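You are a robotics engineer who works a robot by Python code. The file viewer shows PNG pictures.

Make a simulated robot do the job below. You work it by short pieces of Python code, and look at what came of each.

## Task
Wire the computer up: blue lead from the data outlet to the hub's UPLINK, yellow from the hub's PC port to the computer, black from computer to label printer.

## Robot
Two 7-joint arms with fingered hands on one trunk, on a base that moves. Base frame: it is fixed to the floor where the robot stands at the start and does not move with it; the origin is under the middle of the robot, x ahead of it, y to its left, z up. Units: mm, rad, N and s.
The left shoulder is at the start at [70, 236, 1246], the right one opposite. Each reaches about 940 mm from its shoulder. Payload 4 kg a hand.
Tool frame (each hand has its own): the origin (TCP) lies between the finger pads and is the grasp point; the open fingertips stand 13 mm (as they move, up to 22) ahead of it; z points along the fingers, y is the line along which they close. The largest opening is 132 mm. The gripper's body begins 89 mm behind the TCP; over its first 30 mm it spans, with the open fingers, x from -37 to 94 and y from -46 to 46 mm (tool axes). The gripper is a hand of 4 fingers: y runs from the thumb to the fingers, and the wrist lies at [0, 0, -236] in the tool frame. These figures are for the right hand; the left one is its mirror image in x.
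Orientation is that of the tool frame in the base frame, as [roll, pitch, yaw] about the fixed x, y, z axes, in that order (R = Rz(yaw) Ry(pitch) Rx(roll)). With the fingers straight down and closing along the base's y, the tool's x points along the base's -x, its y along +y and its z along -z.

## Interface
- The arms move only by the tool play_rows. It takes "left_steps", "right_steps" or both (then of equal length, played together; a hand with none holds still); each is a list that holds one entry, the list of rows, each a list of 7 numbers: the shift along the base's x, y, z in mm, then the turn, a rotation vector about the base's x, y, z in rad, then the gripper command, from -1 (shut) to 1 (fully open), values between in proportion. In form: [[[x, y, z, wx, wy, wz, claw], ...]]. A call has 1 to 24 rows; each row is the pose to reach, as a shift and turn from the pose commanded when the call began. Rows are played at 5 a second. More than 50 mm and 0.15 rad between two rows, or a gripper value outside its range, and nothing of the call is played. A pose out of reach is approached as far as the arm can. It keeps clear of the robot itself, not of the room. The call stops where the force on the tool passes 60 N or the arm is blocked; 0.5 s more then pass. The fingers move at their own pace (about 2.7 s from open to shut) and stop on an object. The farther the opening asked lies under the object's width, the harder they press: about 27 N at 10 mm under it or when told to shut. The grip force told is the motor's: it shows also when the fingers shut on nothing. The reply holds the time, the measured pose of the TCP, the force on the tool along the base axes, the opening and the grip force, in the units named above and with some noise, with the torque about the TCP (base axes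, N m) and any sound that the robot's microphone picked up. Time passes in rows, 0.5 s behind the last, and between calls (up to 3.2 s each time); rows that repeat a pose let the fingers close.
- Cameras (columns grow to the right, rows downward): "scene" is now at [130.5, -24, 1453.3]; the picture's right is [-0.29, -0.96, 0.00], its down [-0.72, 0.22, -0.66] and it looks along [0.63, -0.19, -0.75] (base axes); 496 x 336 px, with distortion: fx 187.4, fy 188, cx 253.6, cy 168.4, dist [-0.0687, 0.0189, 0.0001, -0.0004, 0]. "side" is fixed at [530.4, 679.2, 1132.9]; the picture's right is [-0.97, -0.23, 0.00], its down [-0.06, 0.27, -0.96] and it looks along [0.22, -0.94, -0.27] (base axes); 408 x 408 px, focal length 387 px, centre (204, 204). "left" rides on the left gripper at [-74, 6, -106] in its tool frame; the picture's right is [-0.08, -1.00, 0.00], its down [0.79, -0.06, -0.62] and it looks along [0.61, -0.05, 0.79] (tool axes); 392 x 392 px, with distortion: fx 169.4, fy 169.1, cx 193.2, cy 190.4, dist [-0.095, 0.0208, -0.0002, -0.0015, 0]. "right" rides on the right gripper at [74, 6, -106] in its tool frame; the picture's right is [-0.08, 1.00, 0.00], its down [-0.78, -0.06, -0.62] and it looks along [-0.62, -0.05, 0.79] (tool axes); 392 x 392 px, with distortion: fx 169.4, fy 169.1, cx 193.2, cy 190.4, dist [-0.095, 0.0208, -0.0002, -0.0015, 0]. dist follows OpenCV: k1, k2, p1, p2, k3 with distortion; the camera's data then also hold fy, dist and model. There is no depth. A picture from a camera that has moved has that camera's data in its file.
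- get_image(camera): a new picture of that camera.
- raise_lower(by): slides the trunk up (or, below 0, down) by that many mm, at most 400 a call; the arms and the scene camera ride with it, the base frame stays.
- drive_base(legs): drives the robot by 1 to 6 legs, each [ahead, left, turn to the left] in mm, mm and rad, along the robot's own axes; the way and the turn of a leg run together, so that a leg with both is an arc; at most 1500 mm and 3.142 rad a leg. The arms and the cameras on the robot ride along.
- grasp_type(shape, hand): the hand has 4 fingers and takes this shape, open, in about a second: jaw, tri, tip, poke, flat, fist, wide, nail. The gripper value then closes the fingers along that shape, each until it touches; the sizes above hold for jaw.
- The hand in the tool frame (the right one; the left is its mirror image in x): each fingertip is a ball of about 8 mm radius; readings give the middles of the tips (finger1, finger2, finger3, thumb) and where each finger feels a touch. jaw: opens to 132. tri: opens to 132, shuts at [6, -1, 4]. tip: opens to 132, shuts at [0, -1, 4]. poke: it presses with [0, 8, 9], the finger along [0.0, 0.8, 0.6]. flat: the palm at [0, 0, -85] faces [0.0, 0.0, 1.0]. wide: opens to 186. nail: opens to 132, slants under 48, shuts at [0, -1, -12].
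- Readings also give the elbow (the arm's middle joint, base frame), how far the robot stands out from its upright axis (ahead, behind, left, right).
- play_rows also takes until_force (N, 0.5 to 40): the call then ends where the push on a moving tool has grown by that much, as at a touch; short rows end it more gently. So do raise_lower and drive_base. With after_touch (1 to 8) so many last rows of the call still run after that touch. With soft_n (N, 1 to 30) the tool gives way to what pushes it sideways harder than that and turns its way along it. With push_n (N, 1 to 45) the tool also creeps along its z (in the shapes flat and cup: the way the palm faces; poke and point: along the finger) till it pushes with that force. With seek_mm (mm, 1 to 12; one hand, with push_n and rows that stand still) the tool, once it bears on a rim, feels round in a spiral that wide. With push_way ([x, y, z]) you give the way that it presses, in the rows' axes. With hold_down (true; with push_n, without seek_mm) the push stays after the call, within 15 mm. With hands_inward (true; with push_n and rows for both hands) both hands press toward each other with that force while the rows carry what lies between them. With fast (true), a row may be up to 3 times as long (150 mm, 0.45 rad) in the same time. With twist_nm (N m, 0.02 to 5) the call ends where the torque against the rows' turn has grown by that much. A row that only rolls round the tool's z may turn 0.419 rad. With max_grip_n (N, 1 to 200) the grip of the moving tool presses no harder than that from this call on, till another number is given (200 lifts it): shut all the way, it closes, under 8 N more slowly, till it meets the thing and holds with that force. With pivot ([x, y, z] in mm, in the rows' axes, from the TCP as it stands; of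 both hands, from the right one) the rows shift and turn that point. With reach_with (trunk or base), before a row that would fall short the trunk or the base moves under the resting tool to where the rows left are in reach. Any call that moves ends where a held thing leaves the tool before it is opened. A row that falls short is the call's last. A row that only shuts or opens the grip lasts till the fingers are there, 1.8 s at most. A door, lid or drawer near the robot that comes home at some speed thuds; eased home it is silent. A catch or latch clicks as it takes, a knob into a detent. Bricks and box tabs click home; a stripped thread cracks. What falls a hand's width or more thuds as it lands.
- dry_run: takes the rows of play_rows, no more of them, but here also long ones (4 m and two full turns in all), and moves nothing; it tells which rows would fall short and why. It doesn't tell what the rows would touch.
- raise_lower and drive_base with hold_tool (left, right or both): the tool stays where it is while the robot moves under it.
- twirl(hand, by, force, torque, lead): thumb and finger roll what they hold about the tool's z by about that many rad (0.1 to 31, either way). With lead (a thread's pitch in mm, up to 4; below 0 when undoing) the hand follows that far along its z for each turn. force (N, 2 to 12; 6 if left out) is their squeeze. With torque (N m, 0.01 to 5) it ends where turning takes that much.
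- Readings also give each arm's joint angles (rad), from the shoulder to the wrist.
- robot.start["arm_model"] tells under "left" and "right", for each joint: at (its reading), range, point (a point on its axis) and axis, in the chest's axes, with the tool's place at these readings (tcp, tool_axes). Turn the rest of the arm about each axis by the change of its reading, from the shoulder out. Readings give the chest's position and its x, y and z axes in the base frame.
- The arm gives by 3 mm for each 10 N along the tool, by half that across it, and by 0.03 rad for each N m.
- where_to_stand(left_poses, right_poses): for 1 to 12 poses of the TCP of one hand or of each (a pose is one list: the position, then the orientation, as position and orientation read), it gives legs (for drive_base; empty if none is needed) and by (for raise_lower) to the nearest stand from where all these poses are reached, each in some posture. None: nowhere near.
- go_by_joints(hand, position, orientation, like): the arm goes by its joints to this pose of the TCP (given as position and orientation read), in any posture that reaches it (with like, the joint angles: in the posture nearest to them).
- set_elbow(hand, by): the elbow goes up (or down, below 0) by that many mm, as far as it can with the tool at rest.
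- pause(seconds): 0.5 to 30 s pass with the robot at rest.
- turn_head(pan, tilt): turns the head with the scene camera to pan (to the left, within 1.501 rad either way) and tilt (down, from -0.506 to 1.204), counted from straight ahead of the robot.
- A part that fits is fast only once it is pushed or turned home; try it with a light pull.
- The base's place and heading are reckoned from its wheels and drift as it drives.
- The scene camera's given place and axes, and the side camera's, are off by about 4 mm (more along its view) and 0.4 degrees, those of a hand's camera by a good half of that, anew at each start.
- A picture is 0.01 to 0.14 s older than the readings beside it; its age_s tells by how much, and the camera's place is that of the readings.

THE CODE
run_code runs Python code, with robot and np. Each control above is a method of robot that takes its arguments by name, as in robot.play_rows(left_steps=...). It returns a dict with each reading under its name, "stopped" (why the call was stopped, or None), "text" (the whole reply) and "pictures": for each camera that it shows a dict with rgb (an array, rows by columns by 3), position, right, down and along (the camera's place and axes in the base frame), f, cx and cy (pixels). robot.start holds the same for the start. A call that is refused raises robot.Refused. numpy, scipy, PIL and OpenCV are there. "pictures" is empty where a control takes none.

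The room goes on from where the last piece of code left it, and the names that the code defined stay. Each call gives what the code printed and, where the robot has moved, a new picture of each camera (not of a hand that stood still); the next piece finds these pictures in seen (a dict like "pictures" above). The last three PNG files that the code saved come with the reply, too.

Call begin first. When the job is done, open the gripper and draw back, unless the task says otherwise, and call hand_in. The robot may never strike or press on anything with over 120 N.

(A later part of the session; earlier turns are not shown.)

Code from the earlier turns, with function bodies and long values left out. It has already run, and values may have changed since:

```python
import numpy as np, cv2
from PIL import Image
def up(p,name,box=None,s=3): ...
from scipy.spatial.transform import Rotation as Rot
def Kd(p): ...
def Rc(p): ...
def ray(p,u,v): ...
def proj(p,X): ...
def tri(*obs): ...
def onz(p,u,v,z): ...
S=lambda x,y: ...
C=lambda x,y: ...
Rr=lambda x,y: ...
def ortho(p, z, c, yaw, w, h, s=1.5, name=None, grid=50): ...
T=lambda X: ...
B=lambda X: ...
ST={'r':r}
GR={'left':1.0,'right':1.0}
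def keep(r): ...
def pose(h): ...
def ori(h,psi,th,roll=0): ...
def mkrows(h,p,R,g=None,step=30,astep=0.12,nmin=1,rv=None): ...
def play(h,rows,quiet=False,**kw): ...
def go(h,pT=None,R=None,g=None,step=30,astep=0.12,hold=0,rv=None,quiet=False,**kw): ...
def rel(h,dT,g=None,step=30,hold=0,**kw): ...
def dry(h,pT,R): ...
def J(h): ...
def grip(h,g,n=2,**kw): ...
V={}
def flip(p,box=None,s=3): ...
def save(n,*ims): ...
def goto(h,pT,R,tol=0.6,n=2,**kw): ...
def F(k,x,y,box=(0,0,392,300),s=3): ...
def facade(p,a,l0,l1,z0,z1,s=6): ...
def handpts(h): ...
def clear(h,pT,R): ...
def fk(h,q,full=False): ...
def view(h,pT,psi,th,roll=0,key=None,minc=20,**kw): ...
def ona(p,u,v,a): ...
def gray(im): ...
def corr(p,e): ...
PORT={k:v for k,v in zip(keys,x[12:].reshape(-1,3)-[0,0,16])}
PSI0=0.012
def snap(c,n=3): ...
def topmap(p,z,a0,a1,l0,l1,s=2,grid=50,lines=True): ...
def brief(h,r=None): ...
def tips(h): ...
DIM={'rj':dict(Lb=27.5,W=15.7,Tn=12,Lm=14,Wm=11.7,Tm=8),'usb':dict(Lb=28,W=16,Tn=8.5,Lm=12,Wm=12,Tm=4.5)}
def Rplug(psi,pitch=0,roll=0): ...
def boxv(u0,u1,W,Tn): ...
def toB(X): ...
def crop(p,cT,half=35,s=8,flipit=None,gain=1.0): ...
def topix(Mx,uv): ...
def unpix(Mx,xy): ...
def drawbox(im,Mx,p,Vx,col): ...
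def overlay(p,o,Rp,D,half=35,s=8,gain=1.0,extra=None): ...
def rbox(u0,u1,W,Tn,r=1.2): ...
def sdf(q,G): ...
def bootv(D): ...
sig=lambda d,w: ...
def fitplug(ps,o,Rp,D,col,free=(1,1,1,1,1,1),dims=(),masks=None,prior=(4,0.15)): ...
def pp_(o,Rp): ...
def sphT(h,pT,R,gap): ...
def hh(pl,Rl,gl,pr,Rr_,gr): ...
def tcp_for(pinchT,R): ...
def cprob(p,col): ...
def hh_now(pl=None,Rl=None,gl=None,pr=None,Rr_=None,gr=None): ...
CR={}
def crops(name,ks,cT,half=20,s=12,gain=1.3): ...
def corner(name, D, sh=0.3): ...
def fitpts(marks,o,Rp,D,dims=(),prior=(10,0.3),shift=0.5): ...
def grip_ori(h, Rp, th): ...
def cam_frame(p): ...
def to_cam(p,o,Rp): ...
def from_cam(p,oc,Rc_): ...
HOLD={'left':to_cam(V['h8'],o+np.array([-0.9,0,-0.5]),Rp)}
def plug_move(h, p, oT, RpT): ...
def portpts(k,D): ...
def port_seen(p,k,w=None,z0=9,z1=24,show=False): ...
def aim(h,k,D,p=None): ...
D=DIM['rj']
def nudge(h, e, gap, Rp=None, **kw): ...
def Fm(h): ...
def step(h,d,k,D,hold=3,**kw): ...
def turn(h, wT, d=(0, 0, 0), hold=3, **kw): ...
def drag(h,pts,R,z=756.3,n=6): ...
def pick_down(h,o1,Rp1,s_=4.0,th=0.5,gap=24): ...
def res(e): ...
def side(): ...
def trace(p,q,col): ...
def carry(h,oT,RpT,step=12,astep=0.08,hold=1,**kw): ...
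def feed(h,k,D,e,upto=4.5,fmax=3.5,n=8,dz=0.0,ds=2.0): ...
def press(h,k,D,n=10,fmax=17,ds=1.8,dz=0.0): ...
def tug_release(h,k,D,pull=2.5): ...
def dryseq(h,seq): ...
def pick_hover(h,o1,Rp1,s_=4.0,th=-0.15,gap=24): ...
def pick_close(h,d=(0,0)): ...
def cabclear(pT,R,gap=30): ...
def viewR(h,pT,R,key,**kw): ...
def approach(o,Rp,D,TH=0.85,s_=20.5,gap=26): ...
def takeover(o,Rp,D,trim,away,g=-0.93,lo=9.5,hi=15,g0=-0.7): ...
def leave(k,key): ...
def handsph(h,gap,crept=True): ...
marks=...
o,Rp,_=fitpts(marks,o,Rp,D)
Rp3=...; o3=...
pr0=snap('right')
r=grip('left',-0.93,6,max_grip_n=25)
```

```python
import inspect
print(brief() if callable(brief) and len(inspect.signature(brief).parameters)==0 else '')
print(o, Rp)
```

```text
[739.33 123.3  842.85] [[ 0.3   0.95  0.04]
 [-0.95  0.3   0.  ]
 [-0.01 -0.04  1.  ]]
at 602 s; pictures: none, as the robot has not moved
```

```python
r=grip('right',-0.6,4);brief('right');brief('left')
r=rel('right',Rp[:,0]*35+np.array([0,0,25.]),step=8,until_force=4,hold=1);brief('right');brief('left');print(r.get('left_touch'),r['left_fingertips'])
V['h8']=snap('left')
save('a.png',overlay(V['h8'],o,Rp,D,30,14,gain=1.3)[0],crop(V['h8'],o-Rp[:,0]*10,30,14,gain=1.3)[0])
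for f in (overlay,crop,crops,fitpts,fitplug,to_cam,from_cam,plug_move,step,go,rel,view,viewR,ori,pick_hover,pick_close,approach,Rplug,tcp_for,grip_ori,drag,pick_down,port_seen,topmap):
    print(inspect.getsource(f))
```

```text
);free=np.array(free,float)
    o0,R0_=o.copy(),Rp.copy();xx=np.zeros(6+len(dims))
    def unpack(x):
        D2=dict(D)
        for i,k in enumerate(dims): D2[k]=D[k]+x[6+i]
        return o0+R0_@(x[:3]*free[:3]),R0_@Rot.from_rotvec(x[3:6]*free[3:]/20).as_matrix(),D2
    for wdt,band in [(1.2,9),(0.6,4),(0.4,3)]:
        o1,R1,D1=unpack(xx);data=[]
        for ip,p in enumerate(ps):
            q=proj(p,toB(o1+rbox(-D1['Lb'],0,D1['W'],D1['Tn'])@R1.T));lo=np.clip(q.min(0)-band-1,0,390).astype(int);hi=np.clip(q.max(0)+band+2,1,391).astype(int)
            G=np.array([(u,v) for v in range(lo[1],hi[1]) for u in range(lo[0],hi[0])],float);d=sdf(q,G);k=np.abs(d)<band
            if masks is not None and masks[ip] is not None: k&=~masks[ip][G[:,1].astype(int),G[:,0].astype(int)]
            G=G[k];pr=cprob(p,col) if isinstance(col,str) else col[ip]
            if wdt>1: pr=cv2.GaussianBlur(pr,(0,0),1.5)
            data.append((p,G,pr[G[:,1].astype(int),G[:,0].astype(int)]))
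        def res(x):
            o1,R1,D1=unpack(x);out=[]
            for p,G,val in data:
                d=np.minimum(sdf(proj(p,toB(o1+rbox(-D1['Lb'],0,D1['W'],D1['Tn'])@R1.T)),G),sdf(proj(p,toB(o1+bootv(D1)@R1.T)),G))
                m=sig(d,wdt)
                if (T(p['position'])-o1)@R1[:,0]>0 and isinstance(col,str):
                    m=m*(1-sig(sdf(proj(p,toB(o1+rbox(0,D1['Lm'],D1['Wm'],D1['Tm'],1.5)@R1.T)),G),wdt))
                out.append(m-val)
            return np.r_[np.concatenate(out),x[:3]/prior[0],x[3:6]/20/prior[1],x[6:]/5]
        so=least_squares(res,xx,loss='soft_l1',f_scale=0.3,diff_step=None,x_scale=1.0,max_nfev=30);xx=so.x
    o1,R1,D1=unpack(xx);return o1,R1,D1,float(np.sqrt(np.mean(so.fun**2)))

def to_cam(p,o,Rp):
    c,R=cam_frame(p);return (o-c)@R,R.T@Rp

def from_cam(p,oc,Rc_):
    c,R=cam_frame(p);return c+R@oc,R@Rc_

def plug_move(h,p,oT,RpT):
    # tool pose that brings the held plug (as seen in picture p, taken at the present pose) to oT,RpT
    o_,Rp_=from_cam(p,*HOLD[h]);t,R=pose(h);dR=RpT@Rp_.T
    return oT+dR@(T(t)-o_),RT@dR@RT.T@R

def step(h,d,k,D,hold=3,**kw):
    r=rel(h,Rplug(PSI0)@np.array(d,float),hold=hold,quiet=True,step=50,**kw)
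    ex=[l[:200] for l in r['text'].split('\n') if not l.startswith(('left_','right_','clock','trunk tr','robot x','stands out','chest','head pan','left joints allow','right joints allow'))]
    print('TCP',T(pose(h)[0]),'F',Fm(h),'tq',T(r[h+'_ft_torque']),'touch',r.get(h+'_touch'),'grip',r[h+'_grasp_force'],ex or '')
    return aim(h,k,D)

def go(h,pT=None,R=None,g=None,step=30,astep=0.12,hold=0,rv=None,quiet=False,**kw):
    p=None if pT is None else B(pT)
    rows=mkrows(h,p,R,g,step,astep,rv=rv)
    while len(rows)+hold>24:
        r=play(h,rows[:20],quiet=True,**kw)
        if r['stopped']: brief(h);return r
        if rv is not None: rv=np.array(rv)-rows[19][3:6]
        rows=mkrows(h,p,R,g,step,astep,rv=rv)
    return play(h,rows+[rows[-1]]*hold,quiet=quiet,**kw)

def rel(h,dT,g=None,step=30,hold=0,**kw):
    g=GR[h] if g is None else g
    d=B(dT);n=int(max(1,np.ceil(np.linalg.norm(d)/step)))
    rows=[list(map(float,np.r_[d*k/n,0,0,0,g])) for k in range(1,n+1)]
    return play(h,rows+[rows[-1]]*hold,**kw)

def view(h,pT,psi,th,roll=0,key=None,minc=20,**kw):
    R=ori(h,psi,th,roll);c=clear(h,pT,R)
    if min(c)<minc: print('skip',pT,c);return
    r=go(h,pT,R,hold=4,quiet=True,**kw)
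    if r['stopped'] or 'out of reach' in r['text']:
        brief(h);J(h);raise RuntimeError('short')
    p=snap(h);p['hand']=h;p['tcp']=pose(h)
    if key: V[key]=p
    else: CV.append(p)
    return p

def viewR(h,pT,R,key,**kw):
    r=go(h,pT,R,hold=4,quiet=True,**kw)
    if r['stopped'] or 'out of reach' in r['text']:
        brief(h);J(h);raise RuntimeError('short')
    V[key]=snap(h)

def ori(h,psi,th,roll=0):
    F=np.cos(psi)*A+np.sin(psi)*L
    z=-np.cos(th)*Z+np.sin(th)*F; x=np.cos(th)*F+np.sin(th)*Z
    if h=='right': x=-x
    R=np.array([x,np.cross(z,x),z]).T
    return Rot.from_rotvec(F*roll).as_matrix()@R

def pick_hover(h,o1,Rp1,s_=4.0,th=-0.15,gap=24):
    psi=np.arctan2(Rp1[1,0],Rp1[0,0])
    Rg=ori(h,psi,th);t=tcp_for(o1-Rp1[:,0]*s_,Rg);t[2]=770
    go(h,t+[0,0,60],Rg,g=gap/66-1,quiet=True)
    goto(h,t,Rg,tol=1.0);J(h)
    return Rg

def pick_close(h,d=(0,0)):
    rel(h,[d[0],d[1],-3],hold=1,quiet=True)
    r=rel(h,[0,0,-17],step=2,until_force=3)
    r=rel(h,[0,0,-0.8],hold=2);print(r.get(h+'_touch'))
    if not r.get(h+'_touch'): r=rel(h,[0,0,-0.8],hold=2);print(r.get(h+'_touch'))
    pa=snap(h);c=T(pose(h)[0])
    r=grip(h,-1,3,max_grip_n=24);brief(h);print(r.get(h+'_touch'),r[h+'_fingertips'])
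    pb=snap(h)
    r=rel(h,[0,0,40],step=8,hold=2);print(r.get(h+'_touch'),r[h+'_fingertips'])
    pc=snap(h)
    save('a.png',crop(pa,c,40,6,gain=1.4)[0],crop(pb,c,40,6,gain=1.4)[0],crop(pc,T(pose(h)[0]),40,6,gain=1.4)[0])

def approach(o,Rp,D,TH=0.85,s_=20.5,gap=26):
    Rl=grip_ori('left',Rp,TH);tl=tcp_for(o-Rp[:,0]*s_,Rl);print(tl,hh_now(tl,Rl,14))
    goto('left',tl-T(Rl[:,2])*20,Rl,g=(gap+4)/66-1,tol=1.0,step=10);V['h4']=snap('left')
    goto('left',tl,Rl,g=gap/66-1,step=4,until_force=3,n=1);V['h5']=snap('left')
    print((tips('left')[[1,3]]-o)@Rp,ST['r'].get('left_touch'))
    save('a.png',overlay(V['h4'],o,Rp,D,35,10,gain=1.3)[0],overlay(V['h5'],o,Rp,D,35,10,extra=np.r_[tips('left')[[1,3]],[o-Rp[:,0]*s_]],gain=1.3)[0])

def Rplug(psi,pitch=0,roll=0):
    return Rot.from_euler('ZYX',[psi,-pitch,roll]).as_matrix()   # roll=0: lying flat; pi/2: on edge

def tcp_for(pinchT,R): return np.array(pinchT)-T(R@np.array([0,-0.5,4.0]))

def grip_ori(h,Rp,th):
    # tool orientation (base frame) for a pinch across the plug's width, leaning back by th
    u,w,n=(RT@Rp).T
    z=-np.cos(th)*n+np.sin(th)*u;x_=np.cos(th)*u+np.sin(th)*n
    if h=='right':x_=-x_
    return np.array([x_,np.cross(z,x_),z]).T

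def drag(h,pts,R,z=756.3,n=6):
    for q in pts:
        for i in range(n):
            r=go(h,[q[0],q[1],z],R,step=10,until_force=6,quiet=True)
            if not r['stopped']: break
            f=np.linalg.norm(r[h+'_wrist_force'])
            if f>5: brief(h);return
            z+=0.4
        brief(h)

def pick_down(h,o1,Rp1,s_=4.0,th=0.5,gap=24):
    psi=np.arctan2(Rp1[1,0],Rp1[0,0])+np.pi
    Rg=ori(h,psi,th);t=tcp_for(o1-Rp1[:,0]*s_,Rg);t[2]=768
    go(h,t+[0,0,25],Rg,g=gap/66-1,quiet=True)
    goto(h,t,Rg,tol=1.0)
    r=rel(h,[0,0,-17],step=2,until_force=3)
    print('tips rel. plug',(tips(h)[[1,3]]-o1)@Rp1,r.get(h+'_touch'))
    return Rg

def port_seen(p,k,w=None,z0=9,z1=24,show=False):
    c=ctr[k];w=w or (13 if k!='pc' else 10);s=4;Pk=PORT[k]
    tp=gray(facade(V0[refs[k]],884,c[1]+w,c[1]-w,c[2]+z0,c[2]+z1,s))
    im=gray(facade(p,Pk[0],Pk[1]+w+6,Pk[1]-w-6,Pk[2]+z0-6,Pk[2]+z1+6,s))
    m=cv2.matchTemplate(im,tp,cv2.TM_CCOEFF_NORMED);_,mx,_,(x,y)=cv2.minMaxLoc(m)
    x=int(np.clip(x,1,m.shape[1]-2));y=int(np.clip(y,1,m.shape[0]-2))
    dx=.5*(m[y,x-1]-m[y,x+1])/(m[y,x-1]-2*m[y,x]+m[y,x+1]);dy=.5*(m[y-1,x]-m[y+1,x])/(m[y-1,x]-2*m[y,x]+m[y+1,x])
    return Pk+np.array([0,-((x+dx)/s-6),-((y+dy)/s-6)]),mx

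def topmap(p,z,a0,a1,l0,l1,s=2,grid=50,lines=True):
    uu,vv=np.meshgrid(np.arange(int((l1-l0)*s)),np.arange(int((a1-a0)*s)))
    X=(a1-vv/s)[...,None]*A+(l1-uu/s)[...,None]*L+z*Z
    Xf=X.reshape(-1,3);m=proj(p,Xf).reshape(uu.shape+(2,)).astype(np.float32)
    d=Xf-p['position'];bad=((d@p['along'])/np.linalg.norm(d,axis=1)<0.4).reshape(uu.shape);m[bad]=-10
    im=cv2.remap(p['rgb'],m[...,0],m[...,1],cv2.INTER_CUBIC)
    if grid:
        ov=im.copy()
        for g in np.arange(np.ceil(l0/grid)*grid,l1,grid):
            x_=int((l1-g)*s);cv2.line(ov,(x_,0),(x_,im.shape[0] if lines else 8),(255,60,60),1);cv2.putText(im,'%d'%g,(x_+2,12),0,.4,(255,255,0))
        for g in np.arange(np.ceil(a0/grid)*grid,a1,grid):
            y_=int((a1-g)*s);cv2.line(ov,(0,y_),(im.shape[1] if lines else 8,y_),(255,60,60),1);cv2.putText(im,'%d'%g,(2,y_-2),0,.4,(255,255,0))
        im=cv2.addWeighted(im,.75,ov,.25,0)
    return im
at 607 s; pictures: scene, right, side, a.png
```

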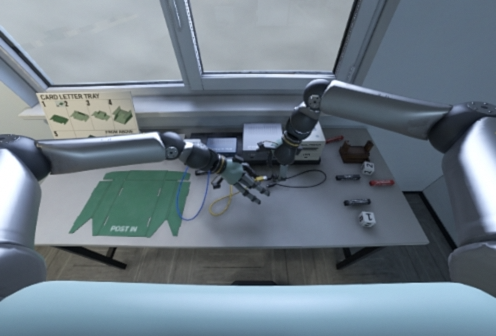

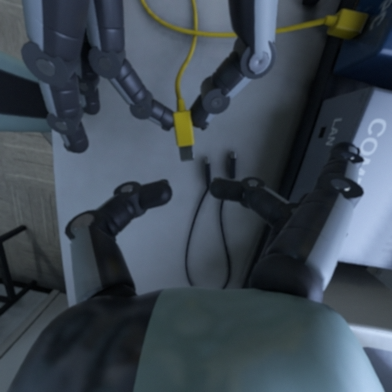

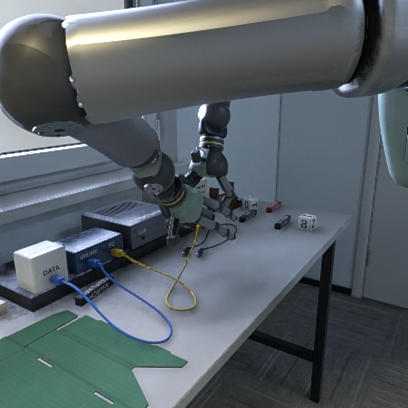

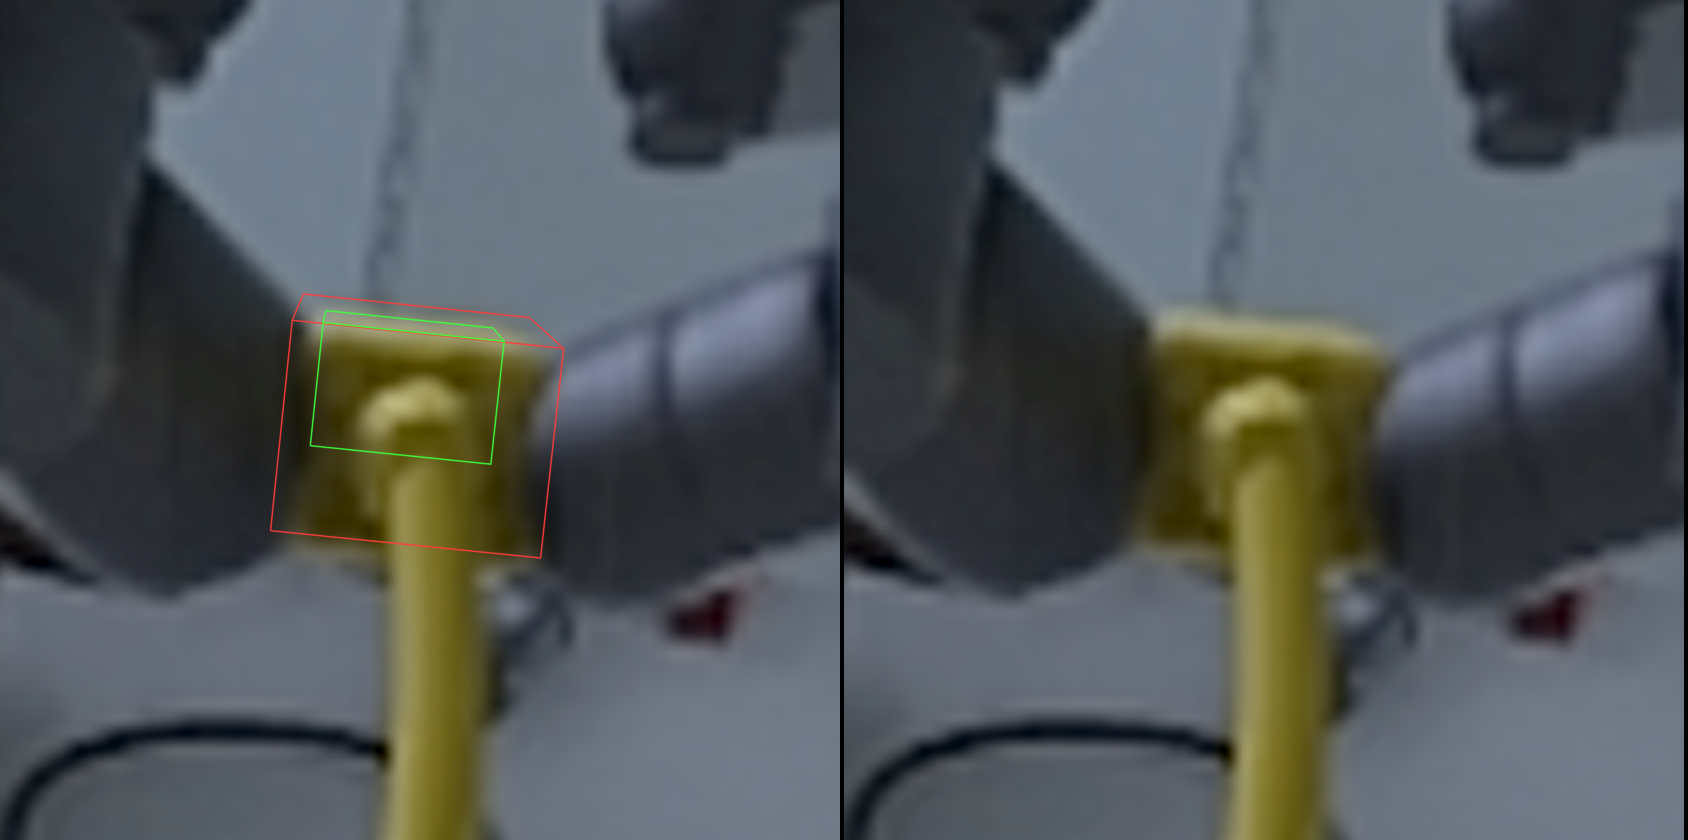

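```python
brief('left');brief('right');print(ST['r'].get('left_touch'))
print(DIM)
```

```text
left T [733.18 144.64 844.8 ] psi -1.346 th 0.848 roll -0.091 F [-0.1  -0.89 -1.  ] gap 12.0 grip 21.4 t 606.9
right T [750.15  96.   859.7 ] psi -1.302 th -0.355 roll -0.001 F [0.05 0.44 0.2 ] gap 27.2 grip 0.1 t 606.9
[None, [0.2, 7.5, 3.0], None, [-0.1, -7.3, 3.5]]
{'rj': {'Lb': 25.6, 'W': 14.6, 'Tn': 11.4, 'Lm': 12.5, 'Wm': 11.7, 'Tm': 8}, 'usb': {'Lb': 28, 'W': 16, 'Tn': 8.5, 'Lm': 12, 'Wm': 12, 'Tm': 4.5}}
at 607 s; pictures: none, as the robot has not moved
```

```python
o2=o+Rp@np.array([0,-0.4,-0.7]);Rp2=Rplug(-1.285,-0.012,-0.041)
HOLD['left']=to_cam(V['h8'],o2,Rp2)
r=rel('right',[-10,-60,60],step=20);brief('right')
print(dryseq('right',[([700,-50,960],ori('right',-0.6,0.0)),([680,-170,980],ori('right',0.3,0.3))]))
r=go('right',[700,-50,960],ori('right',-0.6,0.0));brief('right')
r=go('right',[680,-170,980],ori('right',0.3,0.3));brief('right');J('right')
r=robot.grasp_type(shape='tip',hand='right');keep(r);GR['right']=1
r=carry('left',[790,170,850],Rplug(-0.6));brief('left');print(r.get('left_touch'))
```

```text
right T [740.75  35.93 919.1 ] psi -1.302 th -0.355 roll -0.001 F [-1.23 -0.14  0.5 ] gap 27.2 grip 0.1 t 608.4
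right T [740.75  35.93 919.1 ] psi -1.302 th -0.355 roll -0.001 F [-1.23 -0.14  0.5 ] gap 27.2 grip 0.1 t 608.4
5 every row is in reach
None
right T [698.91 -49.05 961.6 ] psi -0.602 th 0.005 roll 0.000 F [ 0.4  -0.49  0.7 ] gap 27.2 grip 0.0 t 610.2
right T [698.91 -49.05 961.6 ] psi -0.602 th 0.005 roll 0.000 F [ 0.4  -0.49  0.7 ] gap 27.2 grip 0.0 t 610.2
right T [ 680.65 -169.21  978.2 ] psi 0.301 th 0.300 roll -0.002 F [ 0.81 -0.45  0.5 ] gap 27.2 grip 0.1 t 612.4
right T [ 680.65 -169.21  978.2 ] psi 0.301 th 0.300 roll -0.002 F [ 0.81 -0.45  0.5 ] gap 27.2 grip 0.1 t 612.4
right [2.4, 1.257, -2.206, 2.292, -1.304, 0.089, 0.703] elbow [ 395.53 -402.88 1277.6 ]
left T [769.82 182.32 852.6 ] psi -0.660 th 0.856 roll -0.051 F [ 0.32  0.87 -0.5 ] gap 12.1 grip 20.9 t 615.7
left T [769.82 182.32 852.6 ] psi -0.660 th 0.856 roll -0.051 F [ 0.32  0.87 -0.5 ] gap 12.1 grip 20.9 t 615.7
[None, [-0.7, 7.5, 3.7], None, [0.6, -7.5, 2.5]]
at 616 s; pictures: scene, right, left, side
```

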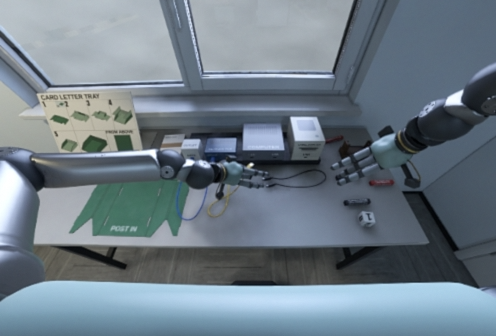

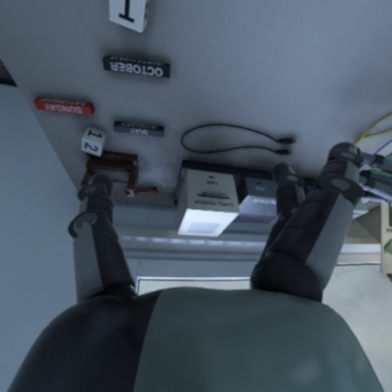

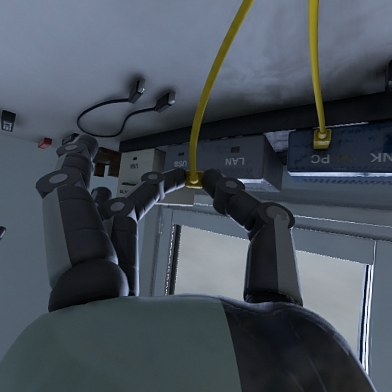

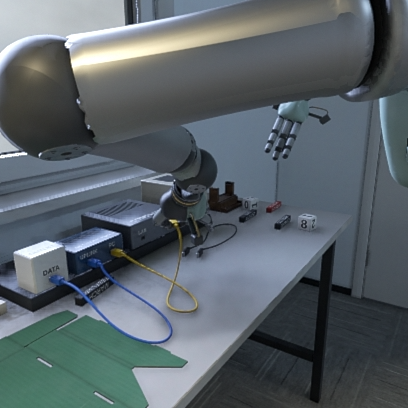

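```python
r=carry('left',PORT['lan']+[-45,0,10],Rplug(PSI0),quiet=True);brief('left');J('left')
r=carry('left',PORT['lan']+[-24.5,-0.2,0],Rplug(PSI0),step=6,until_force=4,hold=3,quiet=True);brief('left');print(r.get('left_touch'))
e,p,o,Rp,Ps=aim('left','lan',D);V['n2']=p
crops('b.png',['n2'],o-Rp[:,0]*15,25,16)
save('a.png',overlay(p,o,Rp,D,30,14,gain=1.4,extra=portpts('lan') if False else None)[0],crop(side(),o,30,14,gain=1.3)[0])
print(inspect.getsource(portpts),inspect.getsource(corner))
```

```text
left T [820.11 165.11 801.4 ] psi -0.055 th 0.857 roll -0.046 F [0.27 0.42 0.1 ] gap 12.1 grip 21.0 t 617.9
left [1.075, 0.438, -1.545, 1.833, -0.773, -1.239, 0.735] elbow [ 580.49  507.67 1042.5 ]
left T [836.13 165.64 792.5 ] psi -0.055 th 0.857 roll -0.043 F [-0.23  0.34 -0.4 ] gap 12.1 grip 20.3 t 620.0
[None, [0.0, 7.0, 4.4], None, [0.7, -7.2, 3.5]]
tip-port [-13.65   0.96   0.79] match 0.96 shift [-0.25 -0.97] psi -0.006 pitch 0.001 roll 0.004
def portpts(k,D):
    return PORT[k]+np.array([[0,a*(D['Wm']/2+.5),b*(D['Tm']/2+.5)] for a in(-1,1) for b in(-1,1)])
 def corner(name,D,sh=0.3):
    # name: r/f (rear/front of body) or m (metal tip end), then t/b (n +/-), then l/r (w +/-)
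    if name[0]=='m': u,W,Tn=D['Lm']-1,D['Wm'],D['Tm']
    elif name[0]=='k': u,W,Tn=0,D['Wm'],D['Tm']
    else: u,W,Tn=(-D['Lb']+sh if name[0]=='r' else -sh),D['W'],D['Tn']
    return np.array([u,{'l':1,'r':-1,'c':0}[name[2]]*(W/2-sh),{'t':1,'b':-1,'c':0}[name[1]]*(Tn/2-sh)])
at 620 s; pictures: scene, left, side, b.png, a.png
```

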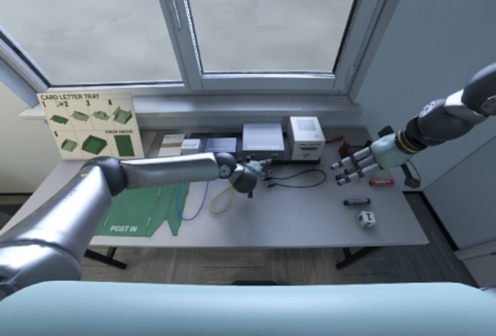

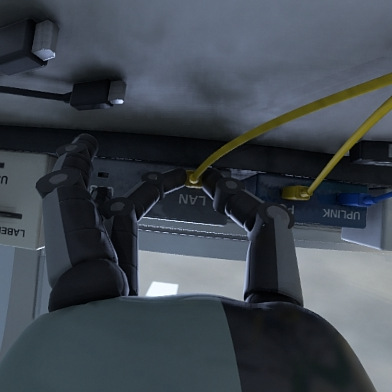

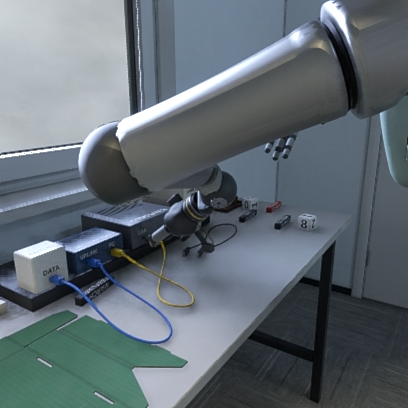

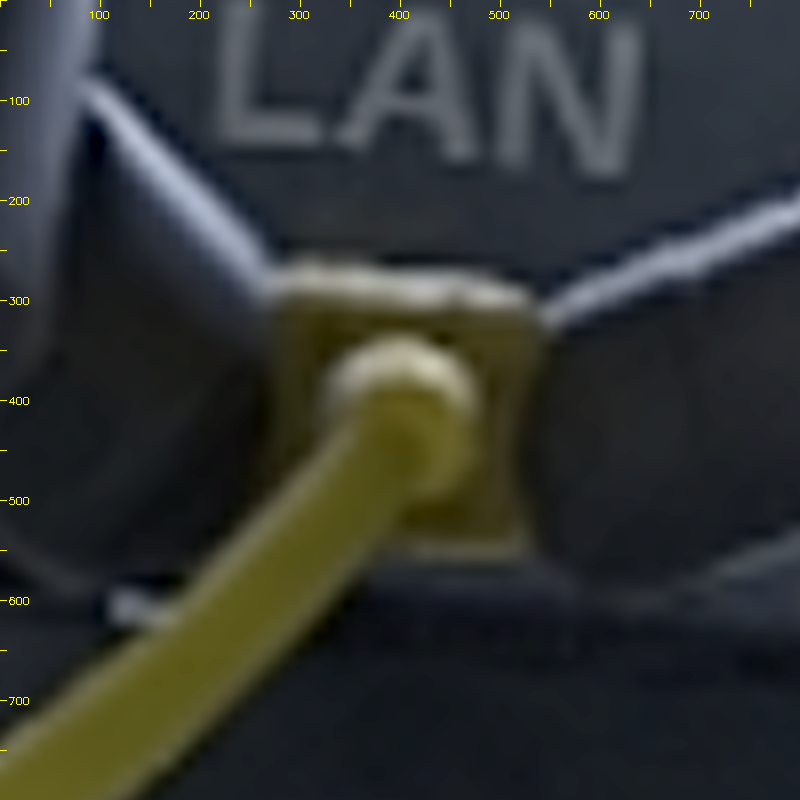

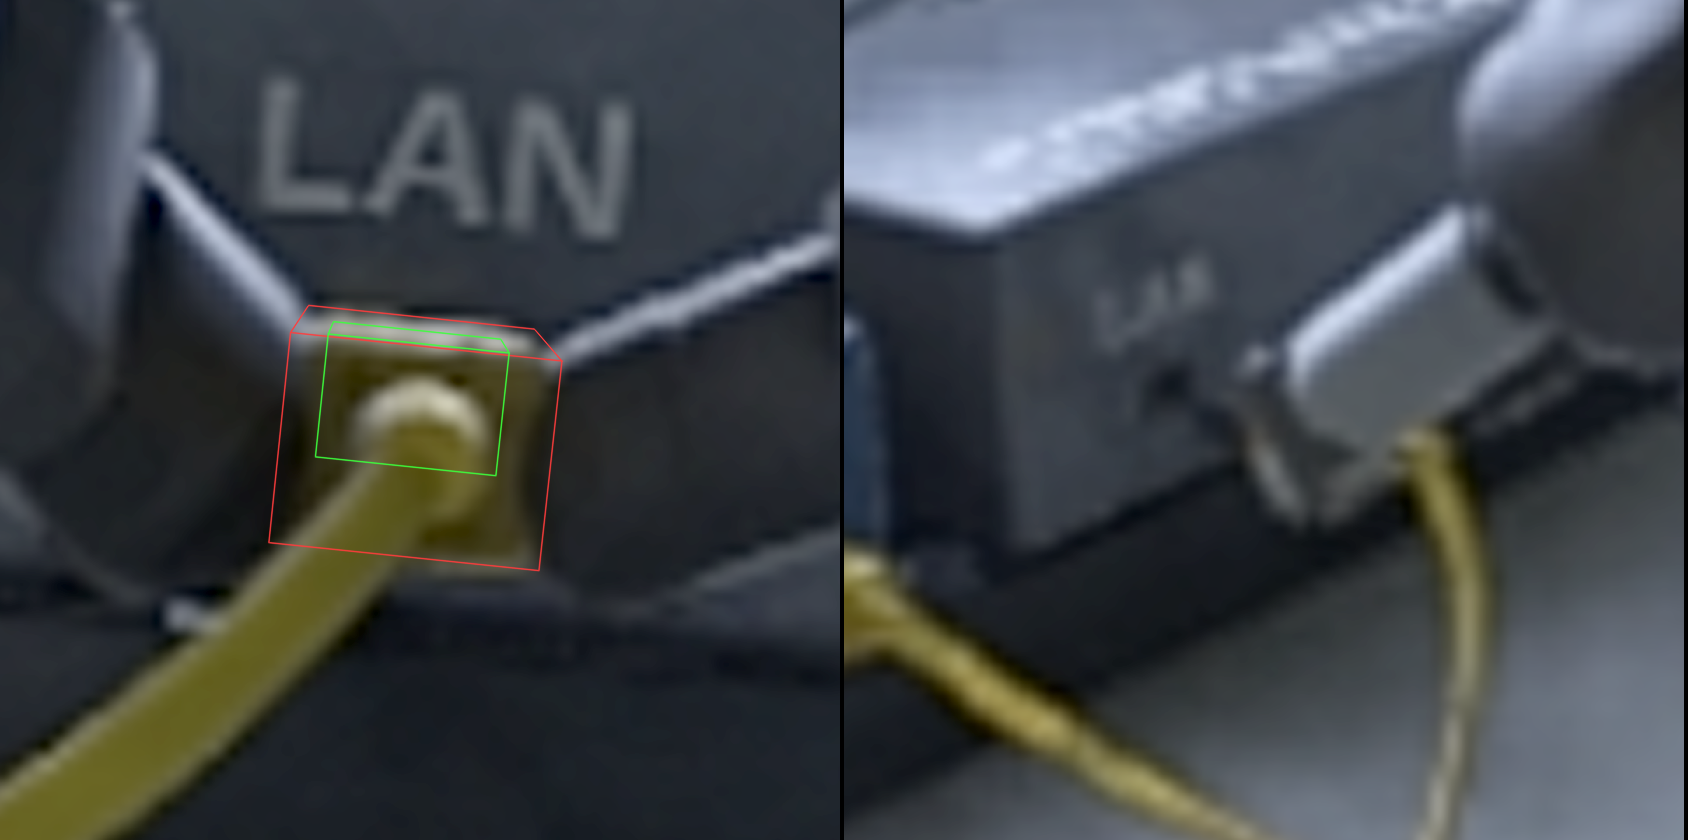

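```python
o1,R1,D1=fitpts({'n2':{'rtl':(270,294),'rtr':(543,320),'rbr':(525,556),'ftl':(290,268),'ftr':(510,288)}},o,Rp,D,prior=([0.7,3,3],0.08),shift=0.01)
print((o1-o)@Rp,Rot.from_matrix(R1).as_euler('ZYX'))
HOLD['left']=to_cam(V['n2'],o1,R1)
e,p,o,Rp,Ps=aim('left','lan',D)
r=nudge('left',e,5,Rp,until_force=4);e,p,o,Rp,Ps=aim('left','lan',D)
e,p,o,Rp,Ps=feed('left','lan',D,e,upto=6,fmax=4,dz=0.3)
save('a.png',overlay(p,o,Rp,D,30,14,gain=1.4)[0],crop(side(),o,30,14,gain=1.3)[0])
```

```text
rms px 0.54 shifts [ 0. -0.] sd [0.74 0.82 0.31] [1.28 0.83 1.98]
[ 0.2   0.01 -0.39] [0.   0.01 0.  ]
tip-port [-13.45   0.91   0.31] match 0.96 shift [-0.26 -0.97] psi -0.011 pitch -0.007 roll 0.001
left T [845.51 166.26 793.5 ] psi -0.036 th 0.863 roll -0.049 F [-0.35  0.08  0.2 ] gap 12.1 grip 21.3 t 621.4
tip-port [-5.15  1.25 -0.12] match 0.97 shift [ 1.26 -0.9 ] psi 0.009 pitch -0.001 roll -0.005
TCP [846.37 165.09 792.  ] F [ 0.47 -0.03  0.03] tq [-0.01  0.01  0.  ] touch [None, [0.5, 7.4, 4.2], None, [-0.4, -7.6, 3.4]] grip 20.9 
tip-port [-2.36  0.41 -0.08] match 0.96 shift [-0.26  0.09] psi 0.009 pitch 0.001 roll -0.005
TCP [848.06 164.01 791.9 ] F [-0.17 -0.26  0.02] tq [ 0.   -0.03 -0.01] touch [None, [-0.5, 6.7, 4.3], None, [0.3, -6.9, 3.3]] grip 20.8 
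tip-port [-2.11 -0.56  0.48] match 0.87 shift [-0.54 -1.14] psi 0.008 pitch -0.000 roll -0.005
TCP [851.7  164.83 792.7 ] F [-0.68 -0.13 -0.08] tq [ 0.03 -0.01  0.  ] touch [None, [-0.1, 7.8, 3.7], None, [0.3, -7.0, 2.9]] grip 20.9 
tip-port [0.45 0.46 0.59] match 0.92 shift [-0.47  0.34] psi 0.007 pitch 0.002 roll -0.004
TCP [851.64 165.56 792.4 ] F [-1.85 -0.37  0.23] tq [-0.   -0.02 -0.01] touch [None, [-0.3, 6.9, 4.5], None, [-0.5, -7.9, 2.7]] grip 21.2 
tip-port [ 1.79  0.31 -0.11] match 0.95 shift [-0.75 -0.82] psi 0.007 pitch 0.001 roll -0.005
TCP [853.49 165.18 793.4 ] F [-3.47 -0.2   0.35] tq [-0.01  0.02 -0.03] touch [None, [0.8, 7.4, 4.2], None, [0.3, -7.0, 2.8]] grip 21.1 
tip-port [ 3.88  0.2  -0.08] match 0.92 shift [-0.05 -0.21] psi 0.007 pitch -0.001 roll -0.004
TCP [855.84 165.74 793.1 ] F [-3.49 -0.26  0.11] tq [ 0.    0.02 -0.01] touch [None, [0.4, 7.6, 4.8], None, [0.4, -7.5, 2.7]] grip 20.7 
tip-port [5.51 0.27 0.59] match 0.84 shift [-0.84  0.75] psi 0.006 pitch 0.000 roll -0.004
TCP [856.78 165.23 792.4 ] F [-6.32  0.58  0.58] tq [-0.02 -0.02  0.04] touch [None, [0.6, 7.1, 3.8], None, [0.6, -6.7, 2.8]] grip 21.3 
tip-port [ 6.53 -0.35 -0.32] match 0.86 shift [ 0.01 -0.84] psi 0.008 pitch -0.000 roll -0.004
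at 628 s; pictures: scene, left, side, a.png
```

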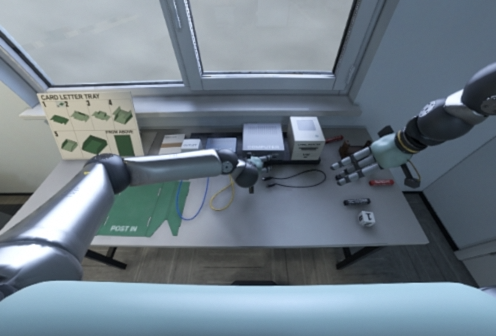

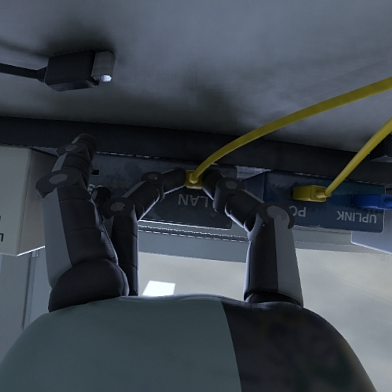

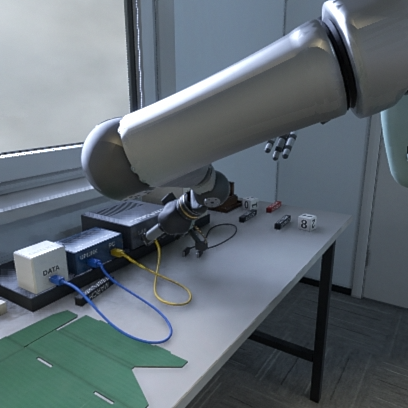

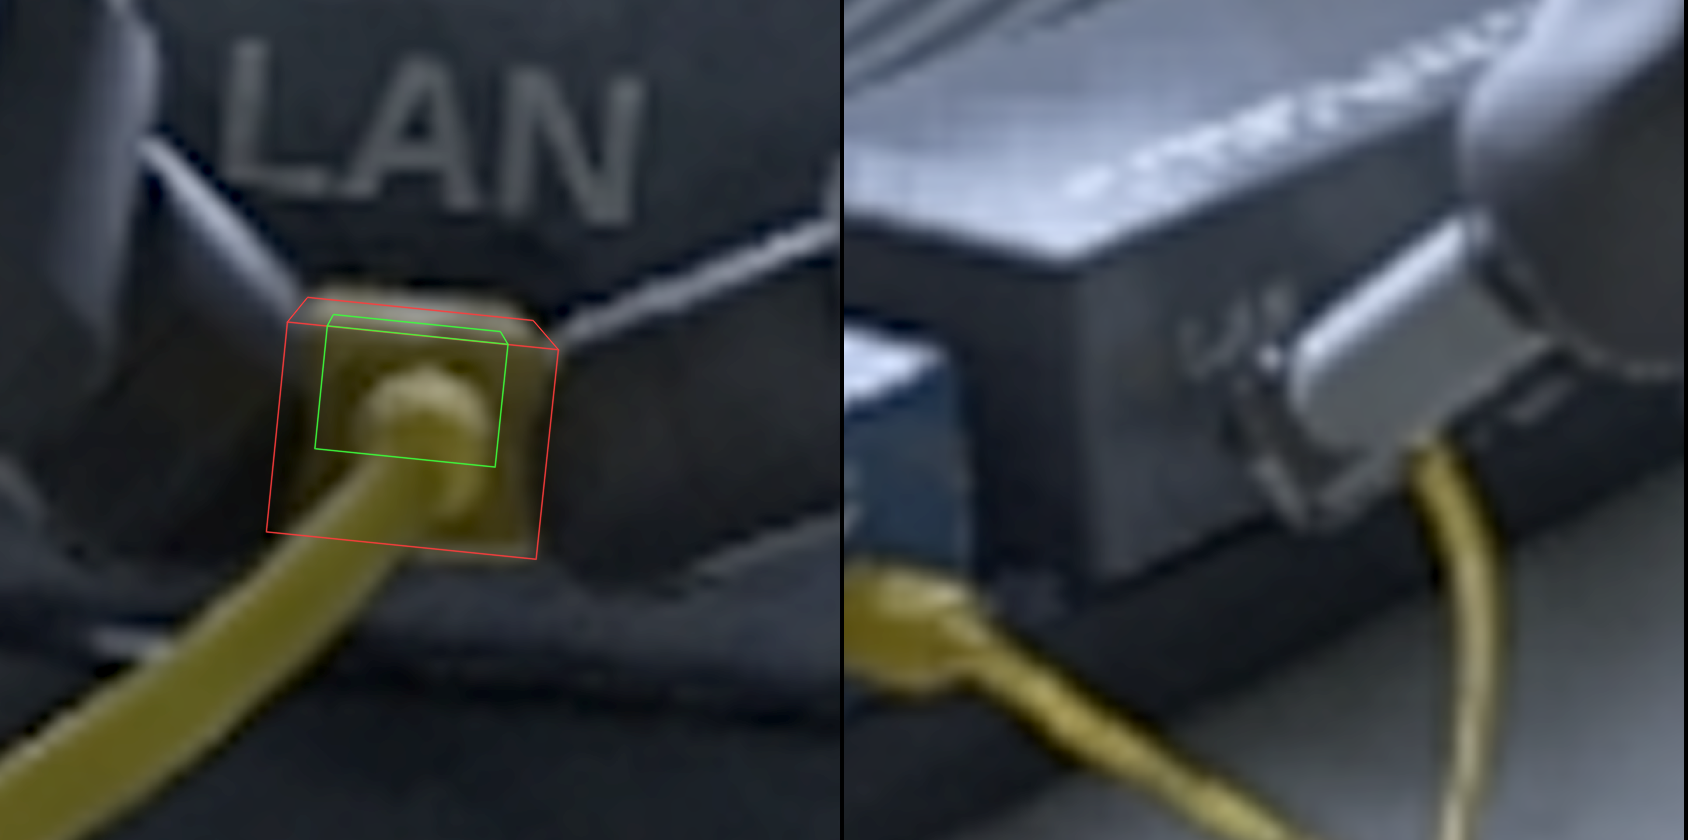

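```python
e,p,o,Rp,Ps=press('left','lan',D,n=9,fmax=16)
save('a.png',overlay(p,o,Rp,D,30,14,gain=1.4)[0],crop(side(),o,30,14,gain=1.3)[0])
```

```text
TCP [858.03 164.74 792.5 ] F [-7.76  0.36  0.09] tq [ 0.01 -0.05  0.02] touch [None, [-0.4, 7.5, 3.6], None, [0.4, -7.0, 2.8]] grip 20.9 
tip-port [ 7.53 -0.41 -0.52] match 0.87 shift [-0.75 -0.77] psi 0.007 pitch -0.001 roll -0.004
TCP [858.73 164.57 792.2 ] F [-9.58  0.48  0.38] tq [0.03 0.01 0.04] touch [None, [0.1, 7.3, 4.0], None, [1.1, -6.3, 2.2]] grip 20.6 
tip-port [ 8.19 -0.59 -0.84] match 0.88 shift [-1.01  0.06] psi 0.007 pitch -0.002 roll -0.005
TCP [859.   164.14 791.7 ] F [-12.5    1.43   0.13] tq [ 0.01 -0.01  0.03] touch [None, [-0.3, 6.6, 4.2], None, [0.6, -7.2, 2.6]] grip 21.4 
tip-port [ 9.25 -0.78 -0.81] match 0.83 shift [-1.06 -0.37] psi 0.005 pitch -0.003 roll -0.003
TCP [862.25 164.29 791.3 ] F [-9.54  1.69  0.81] tq [-0.02  0.03  0.08] touch [None, [-0.3, 7.2, 4.5], None, [0.1, -7.6, 3.5]] grip 21.1 ['heard: snap']
tip-port [12.21 -0.65 -0.41] match 0.78 shift [0.79 0.22] psi 0.006 pitch -0.002 roll -0.003
at 631 s; pictures: scene, left, side, a.png
```

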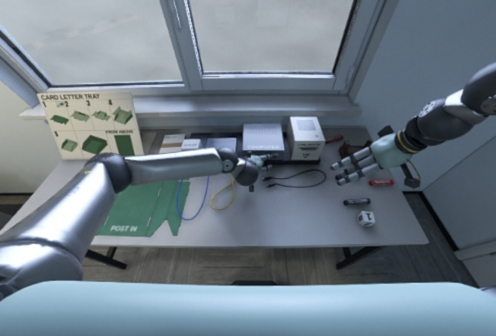

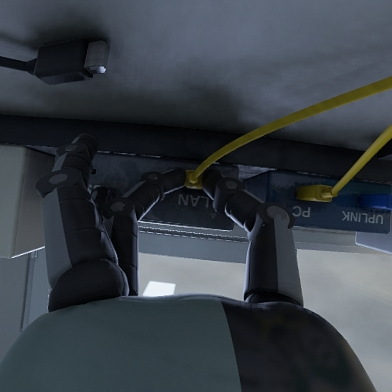

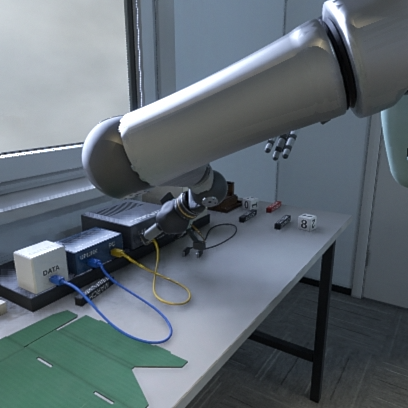

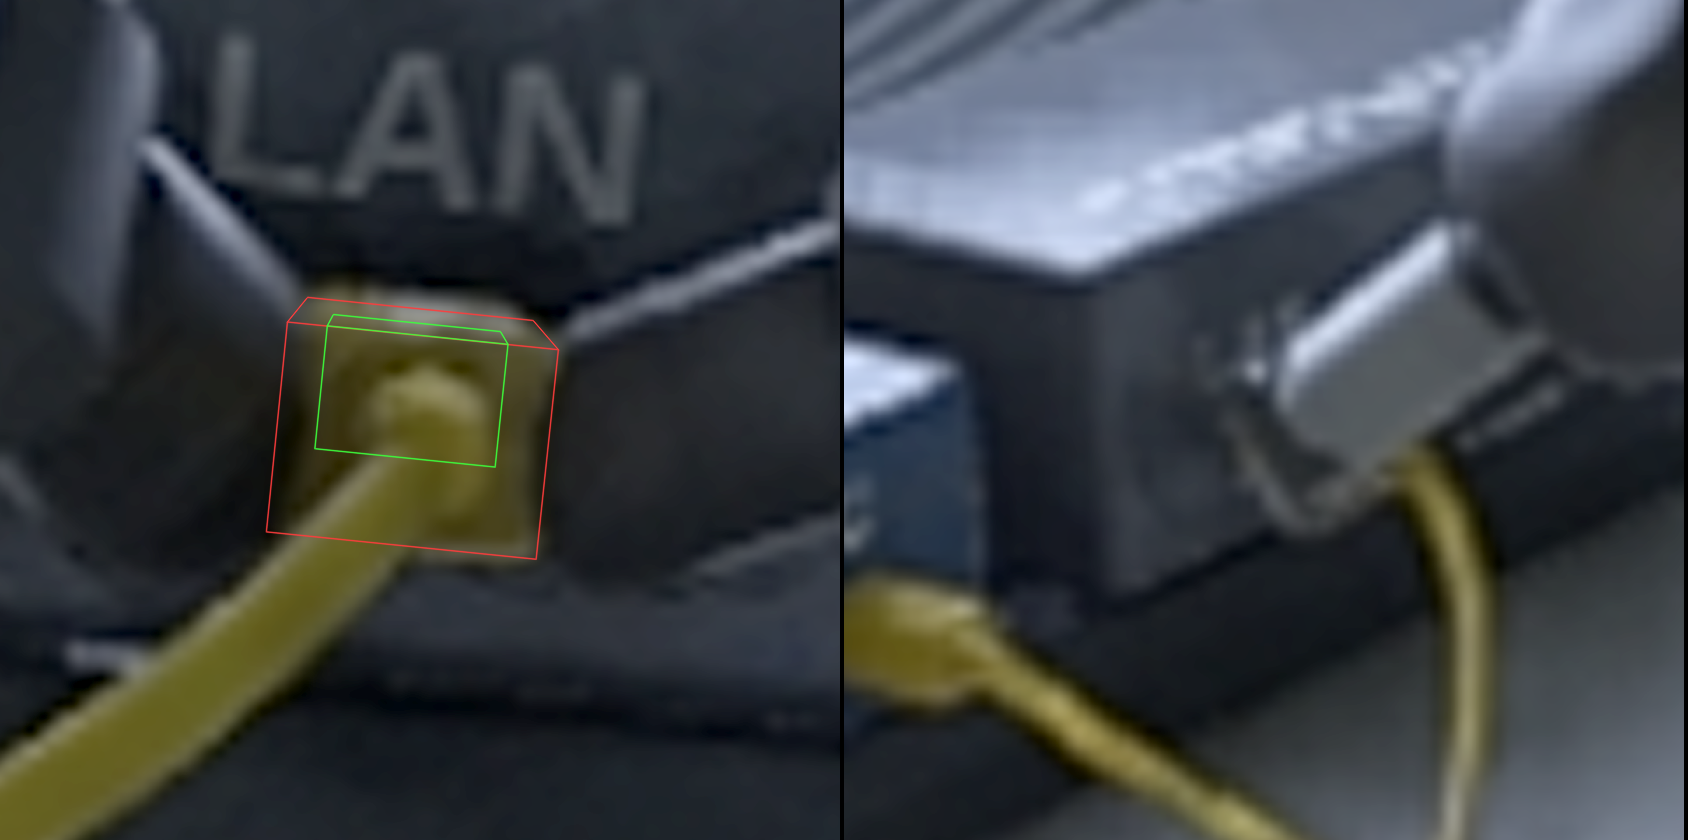

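```python
ok=tug_release('left','lan',D);print(ok)
if ok: leave('lan','lanok')
```

```text
TCP [862.85 164.4  792.4 ] F [1.71 0.16 0.61] tq [0.02 0.02 0.03] touch [None, [-0.1, 7.0, 3.7], None, [0.1, -6.9, 3.2]] grip 21.7 
tip-port [11.97 -0.23 -0.21] match 0.83 shift [-0.28 -1.3 ] psi 0.010 pitch 0.000 roll -0.004
TCP [861.08 165.13 793.1 ] F [ 6.17 -0.68 -0.36] tq [-0.01 -0.03 -0.03] touch [None, [-0.5, 7.0, 4.5], None, [-0.1, -6.7, 2.6]] grip 20.6 
tip-port [11.53  0.15  0.03] match 0.86 shift [-0.23 -1.28] psi 0.011 pitch 0.001 roll -0.004
left T [861.73 164.84 793.  ] psi -0.040 th 0.864 roll -0.049 F [-1.12  0.44 -0.2 ] gap 12.1 grip 20.3 t 633.9
True
left T [848.71 162.54 809.  ] psi -0.037 th 0.867 roll -0.050 F [-0.06 -0.13 -0.7 ] gap 28.7 grip 0.0 t 637.1
left T [837.73 162.5  838.  ] psi -0.040 th 0.864 roll -0.049 F [ 0.33 -0.3   0.3 ] gap 28.7 grip 0.0 t 638.6
at 641 s; pictures: scene, left, side, a.png
```

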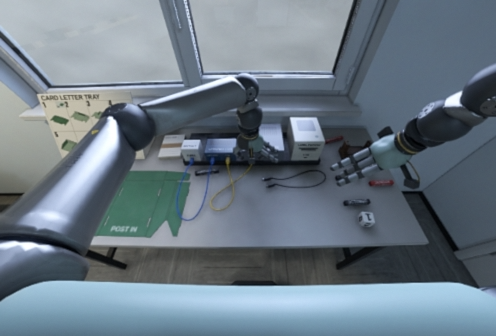

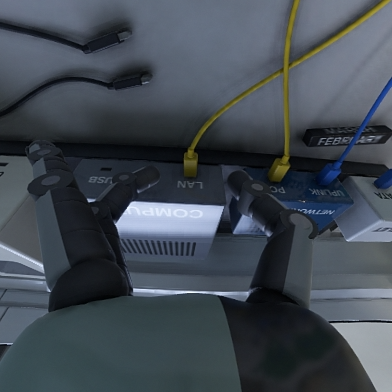

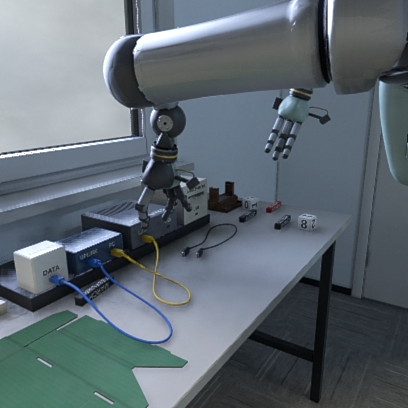

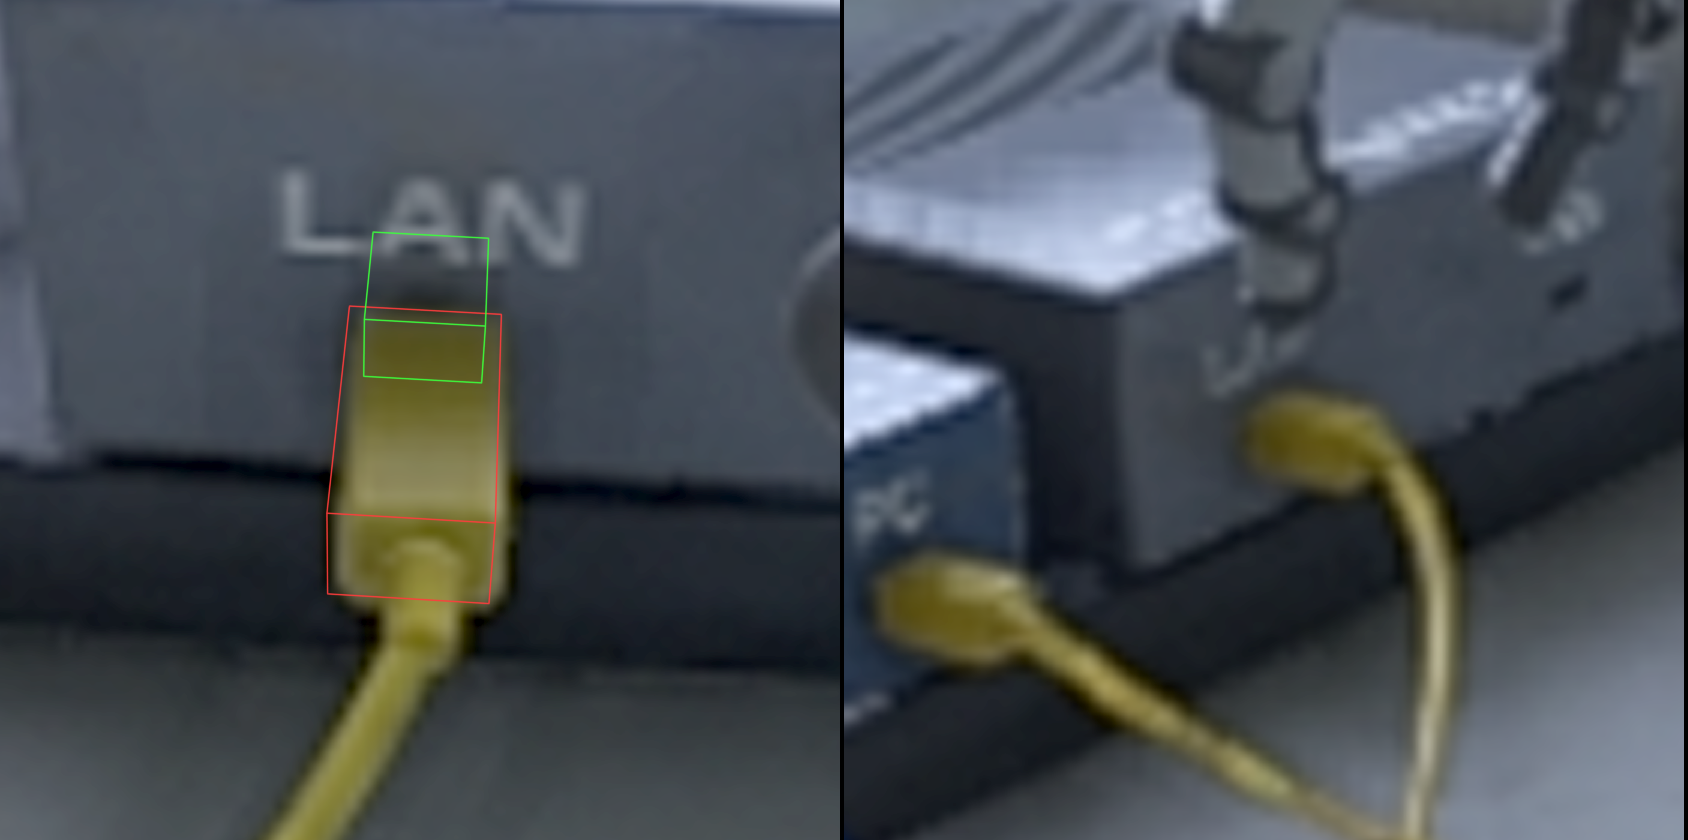

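```python
view('left',[825,130,800],0,0.3,key='u1',minc=8,g=0.2)
view('left',[845,110,790],0,0.65,key='u2',minc=8,g=0.2)
view('left',[800,60,790],-0.9,0.5,key='u3',minc=8,g=0.2)
view('left',[780,40,785],-1.3,0.6,key='u4',minc=8,g=0.2)
J('left')
ims=[crop(V[k],[787,92,748],75,5,gain=1.6)[0] for k in ('u1','u2','u3','u4') if k in V]
Image.fromarray(np.vstack([np.hstack(ims[:2]),np.hstack(ims[2:])])).save('a.png')
```

```text
left [1.585, 0.227, -2.093, 1.56, -0.45, -0.01, 0.033] elbow [ 635.46  442.68 1184.7 ]
at 648 s; pictures: scene, left, side, a.png
```

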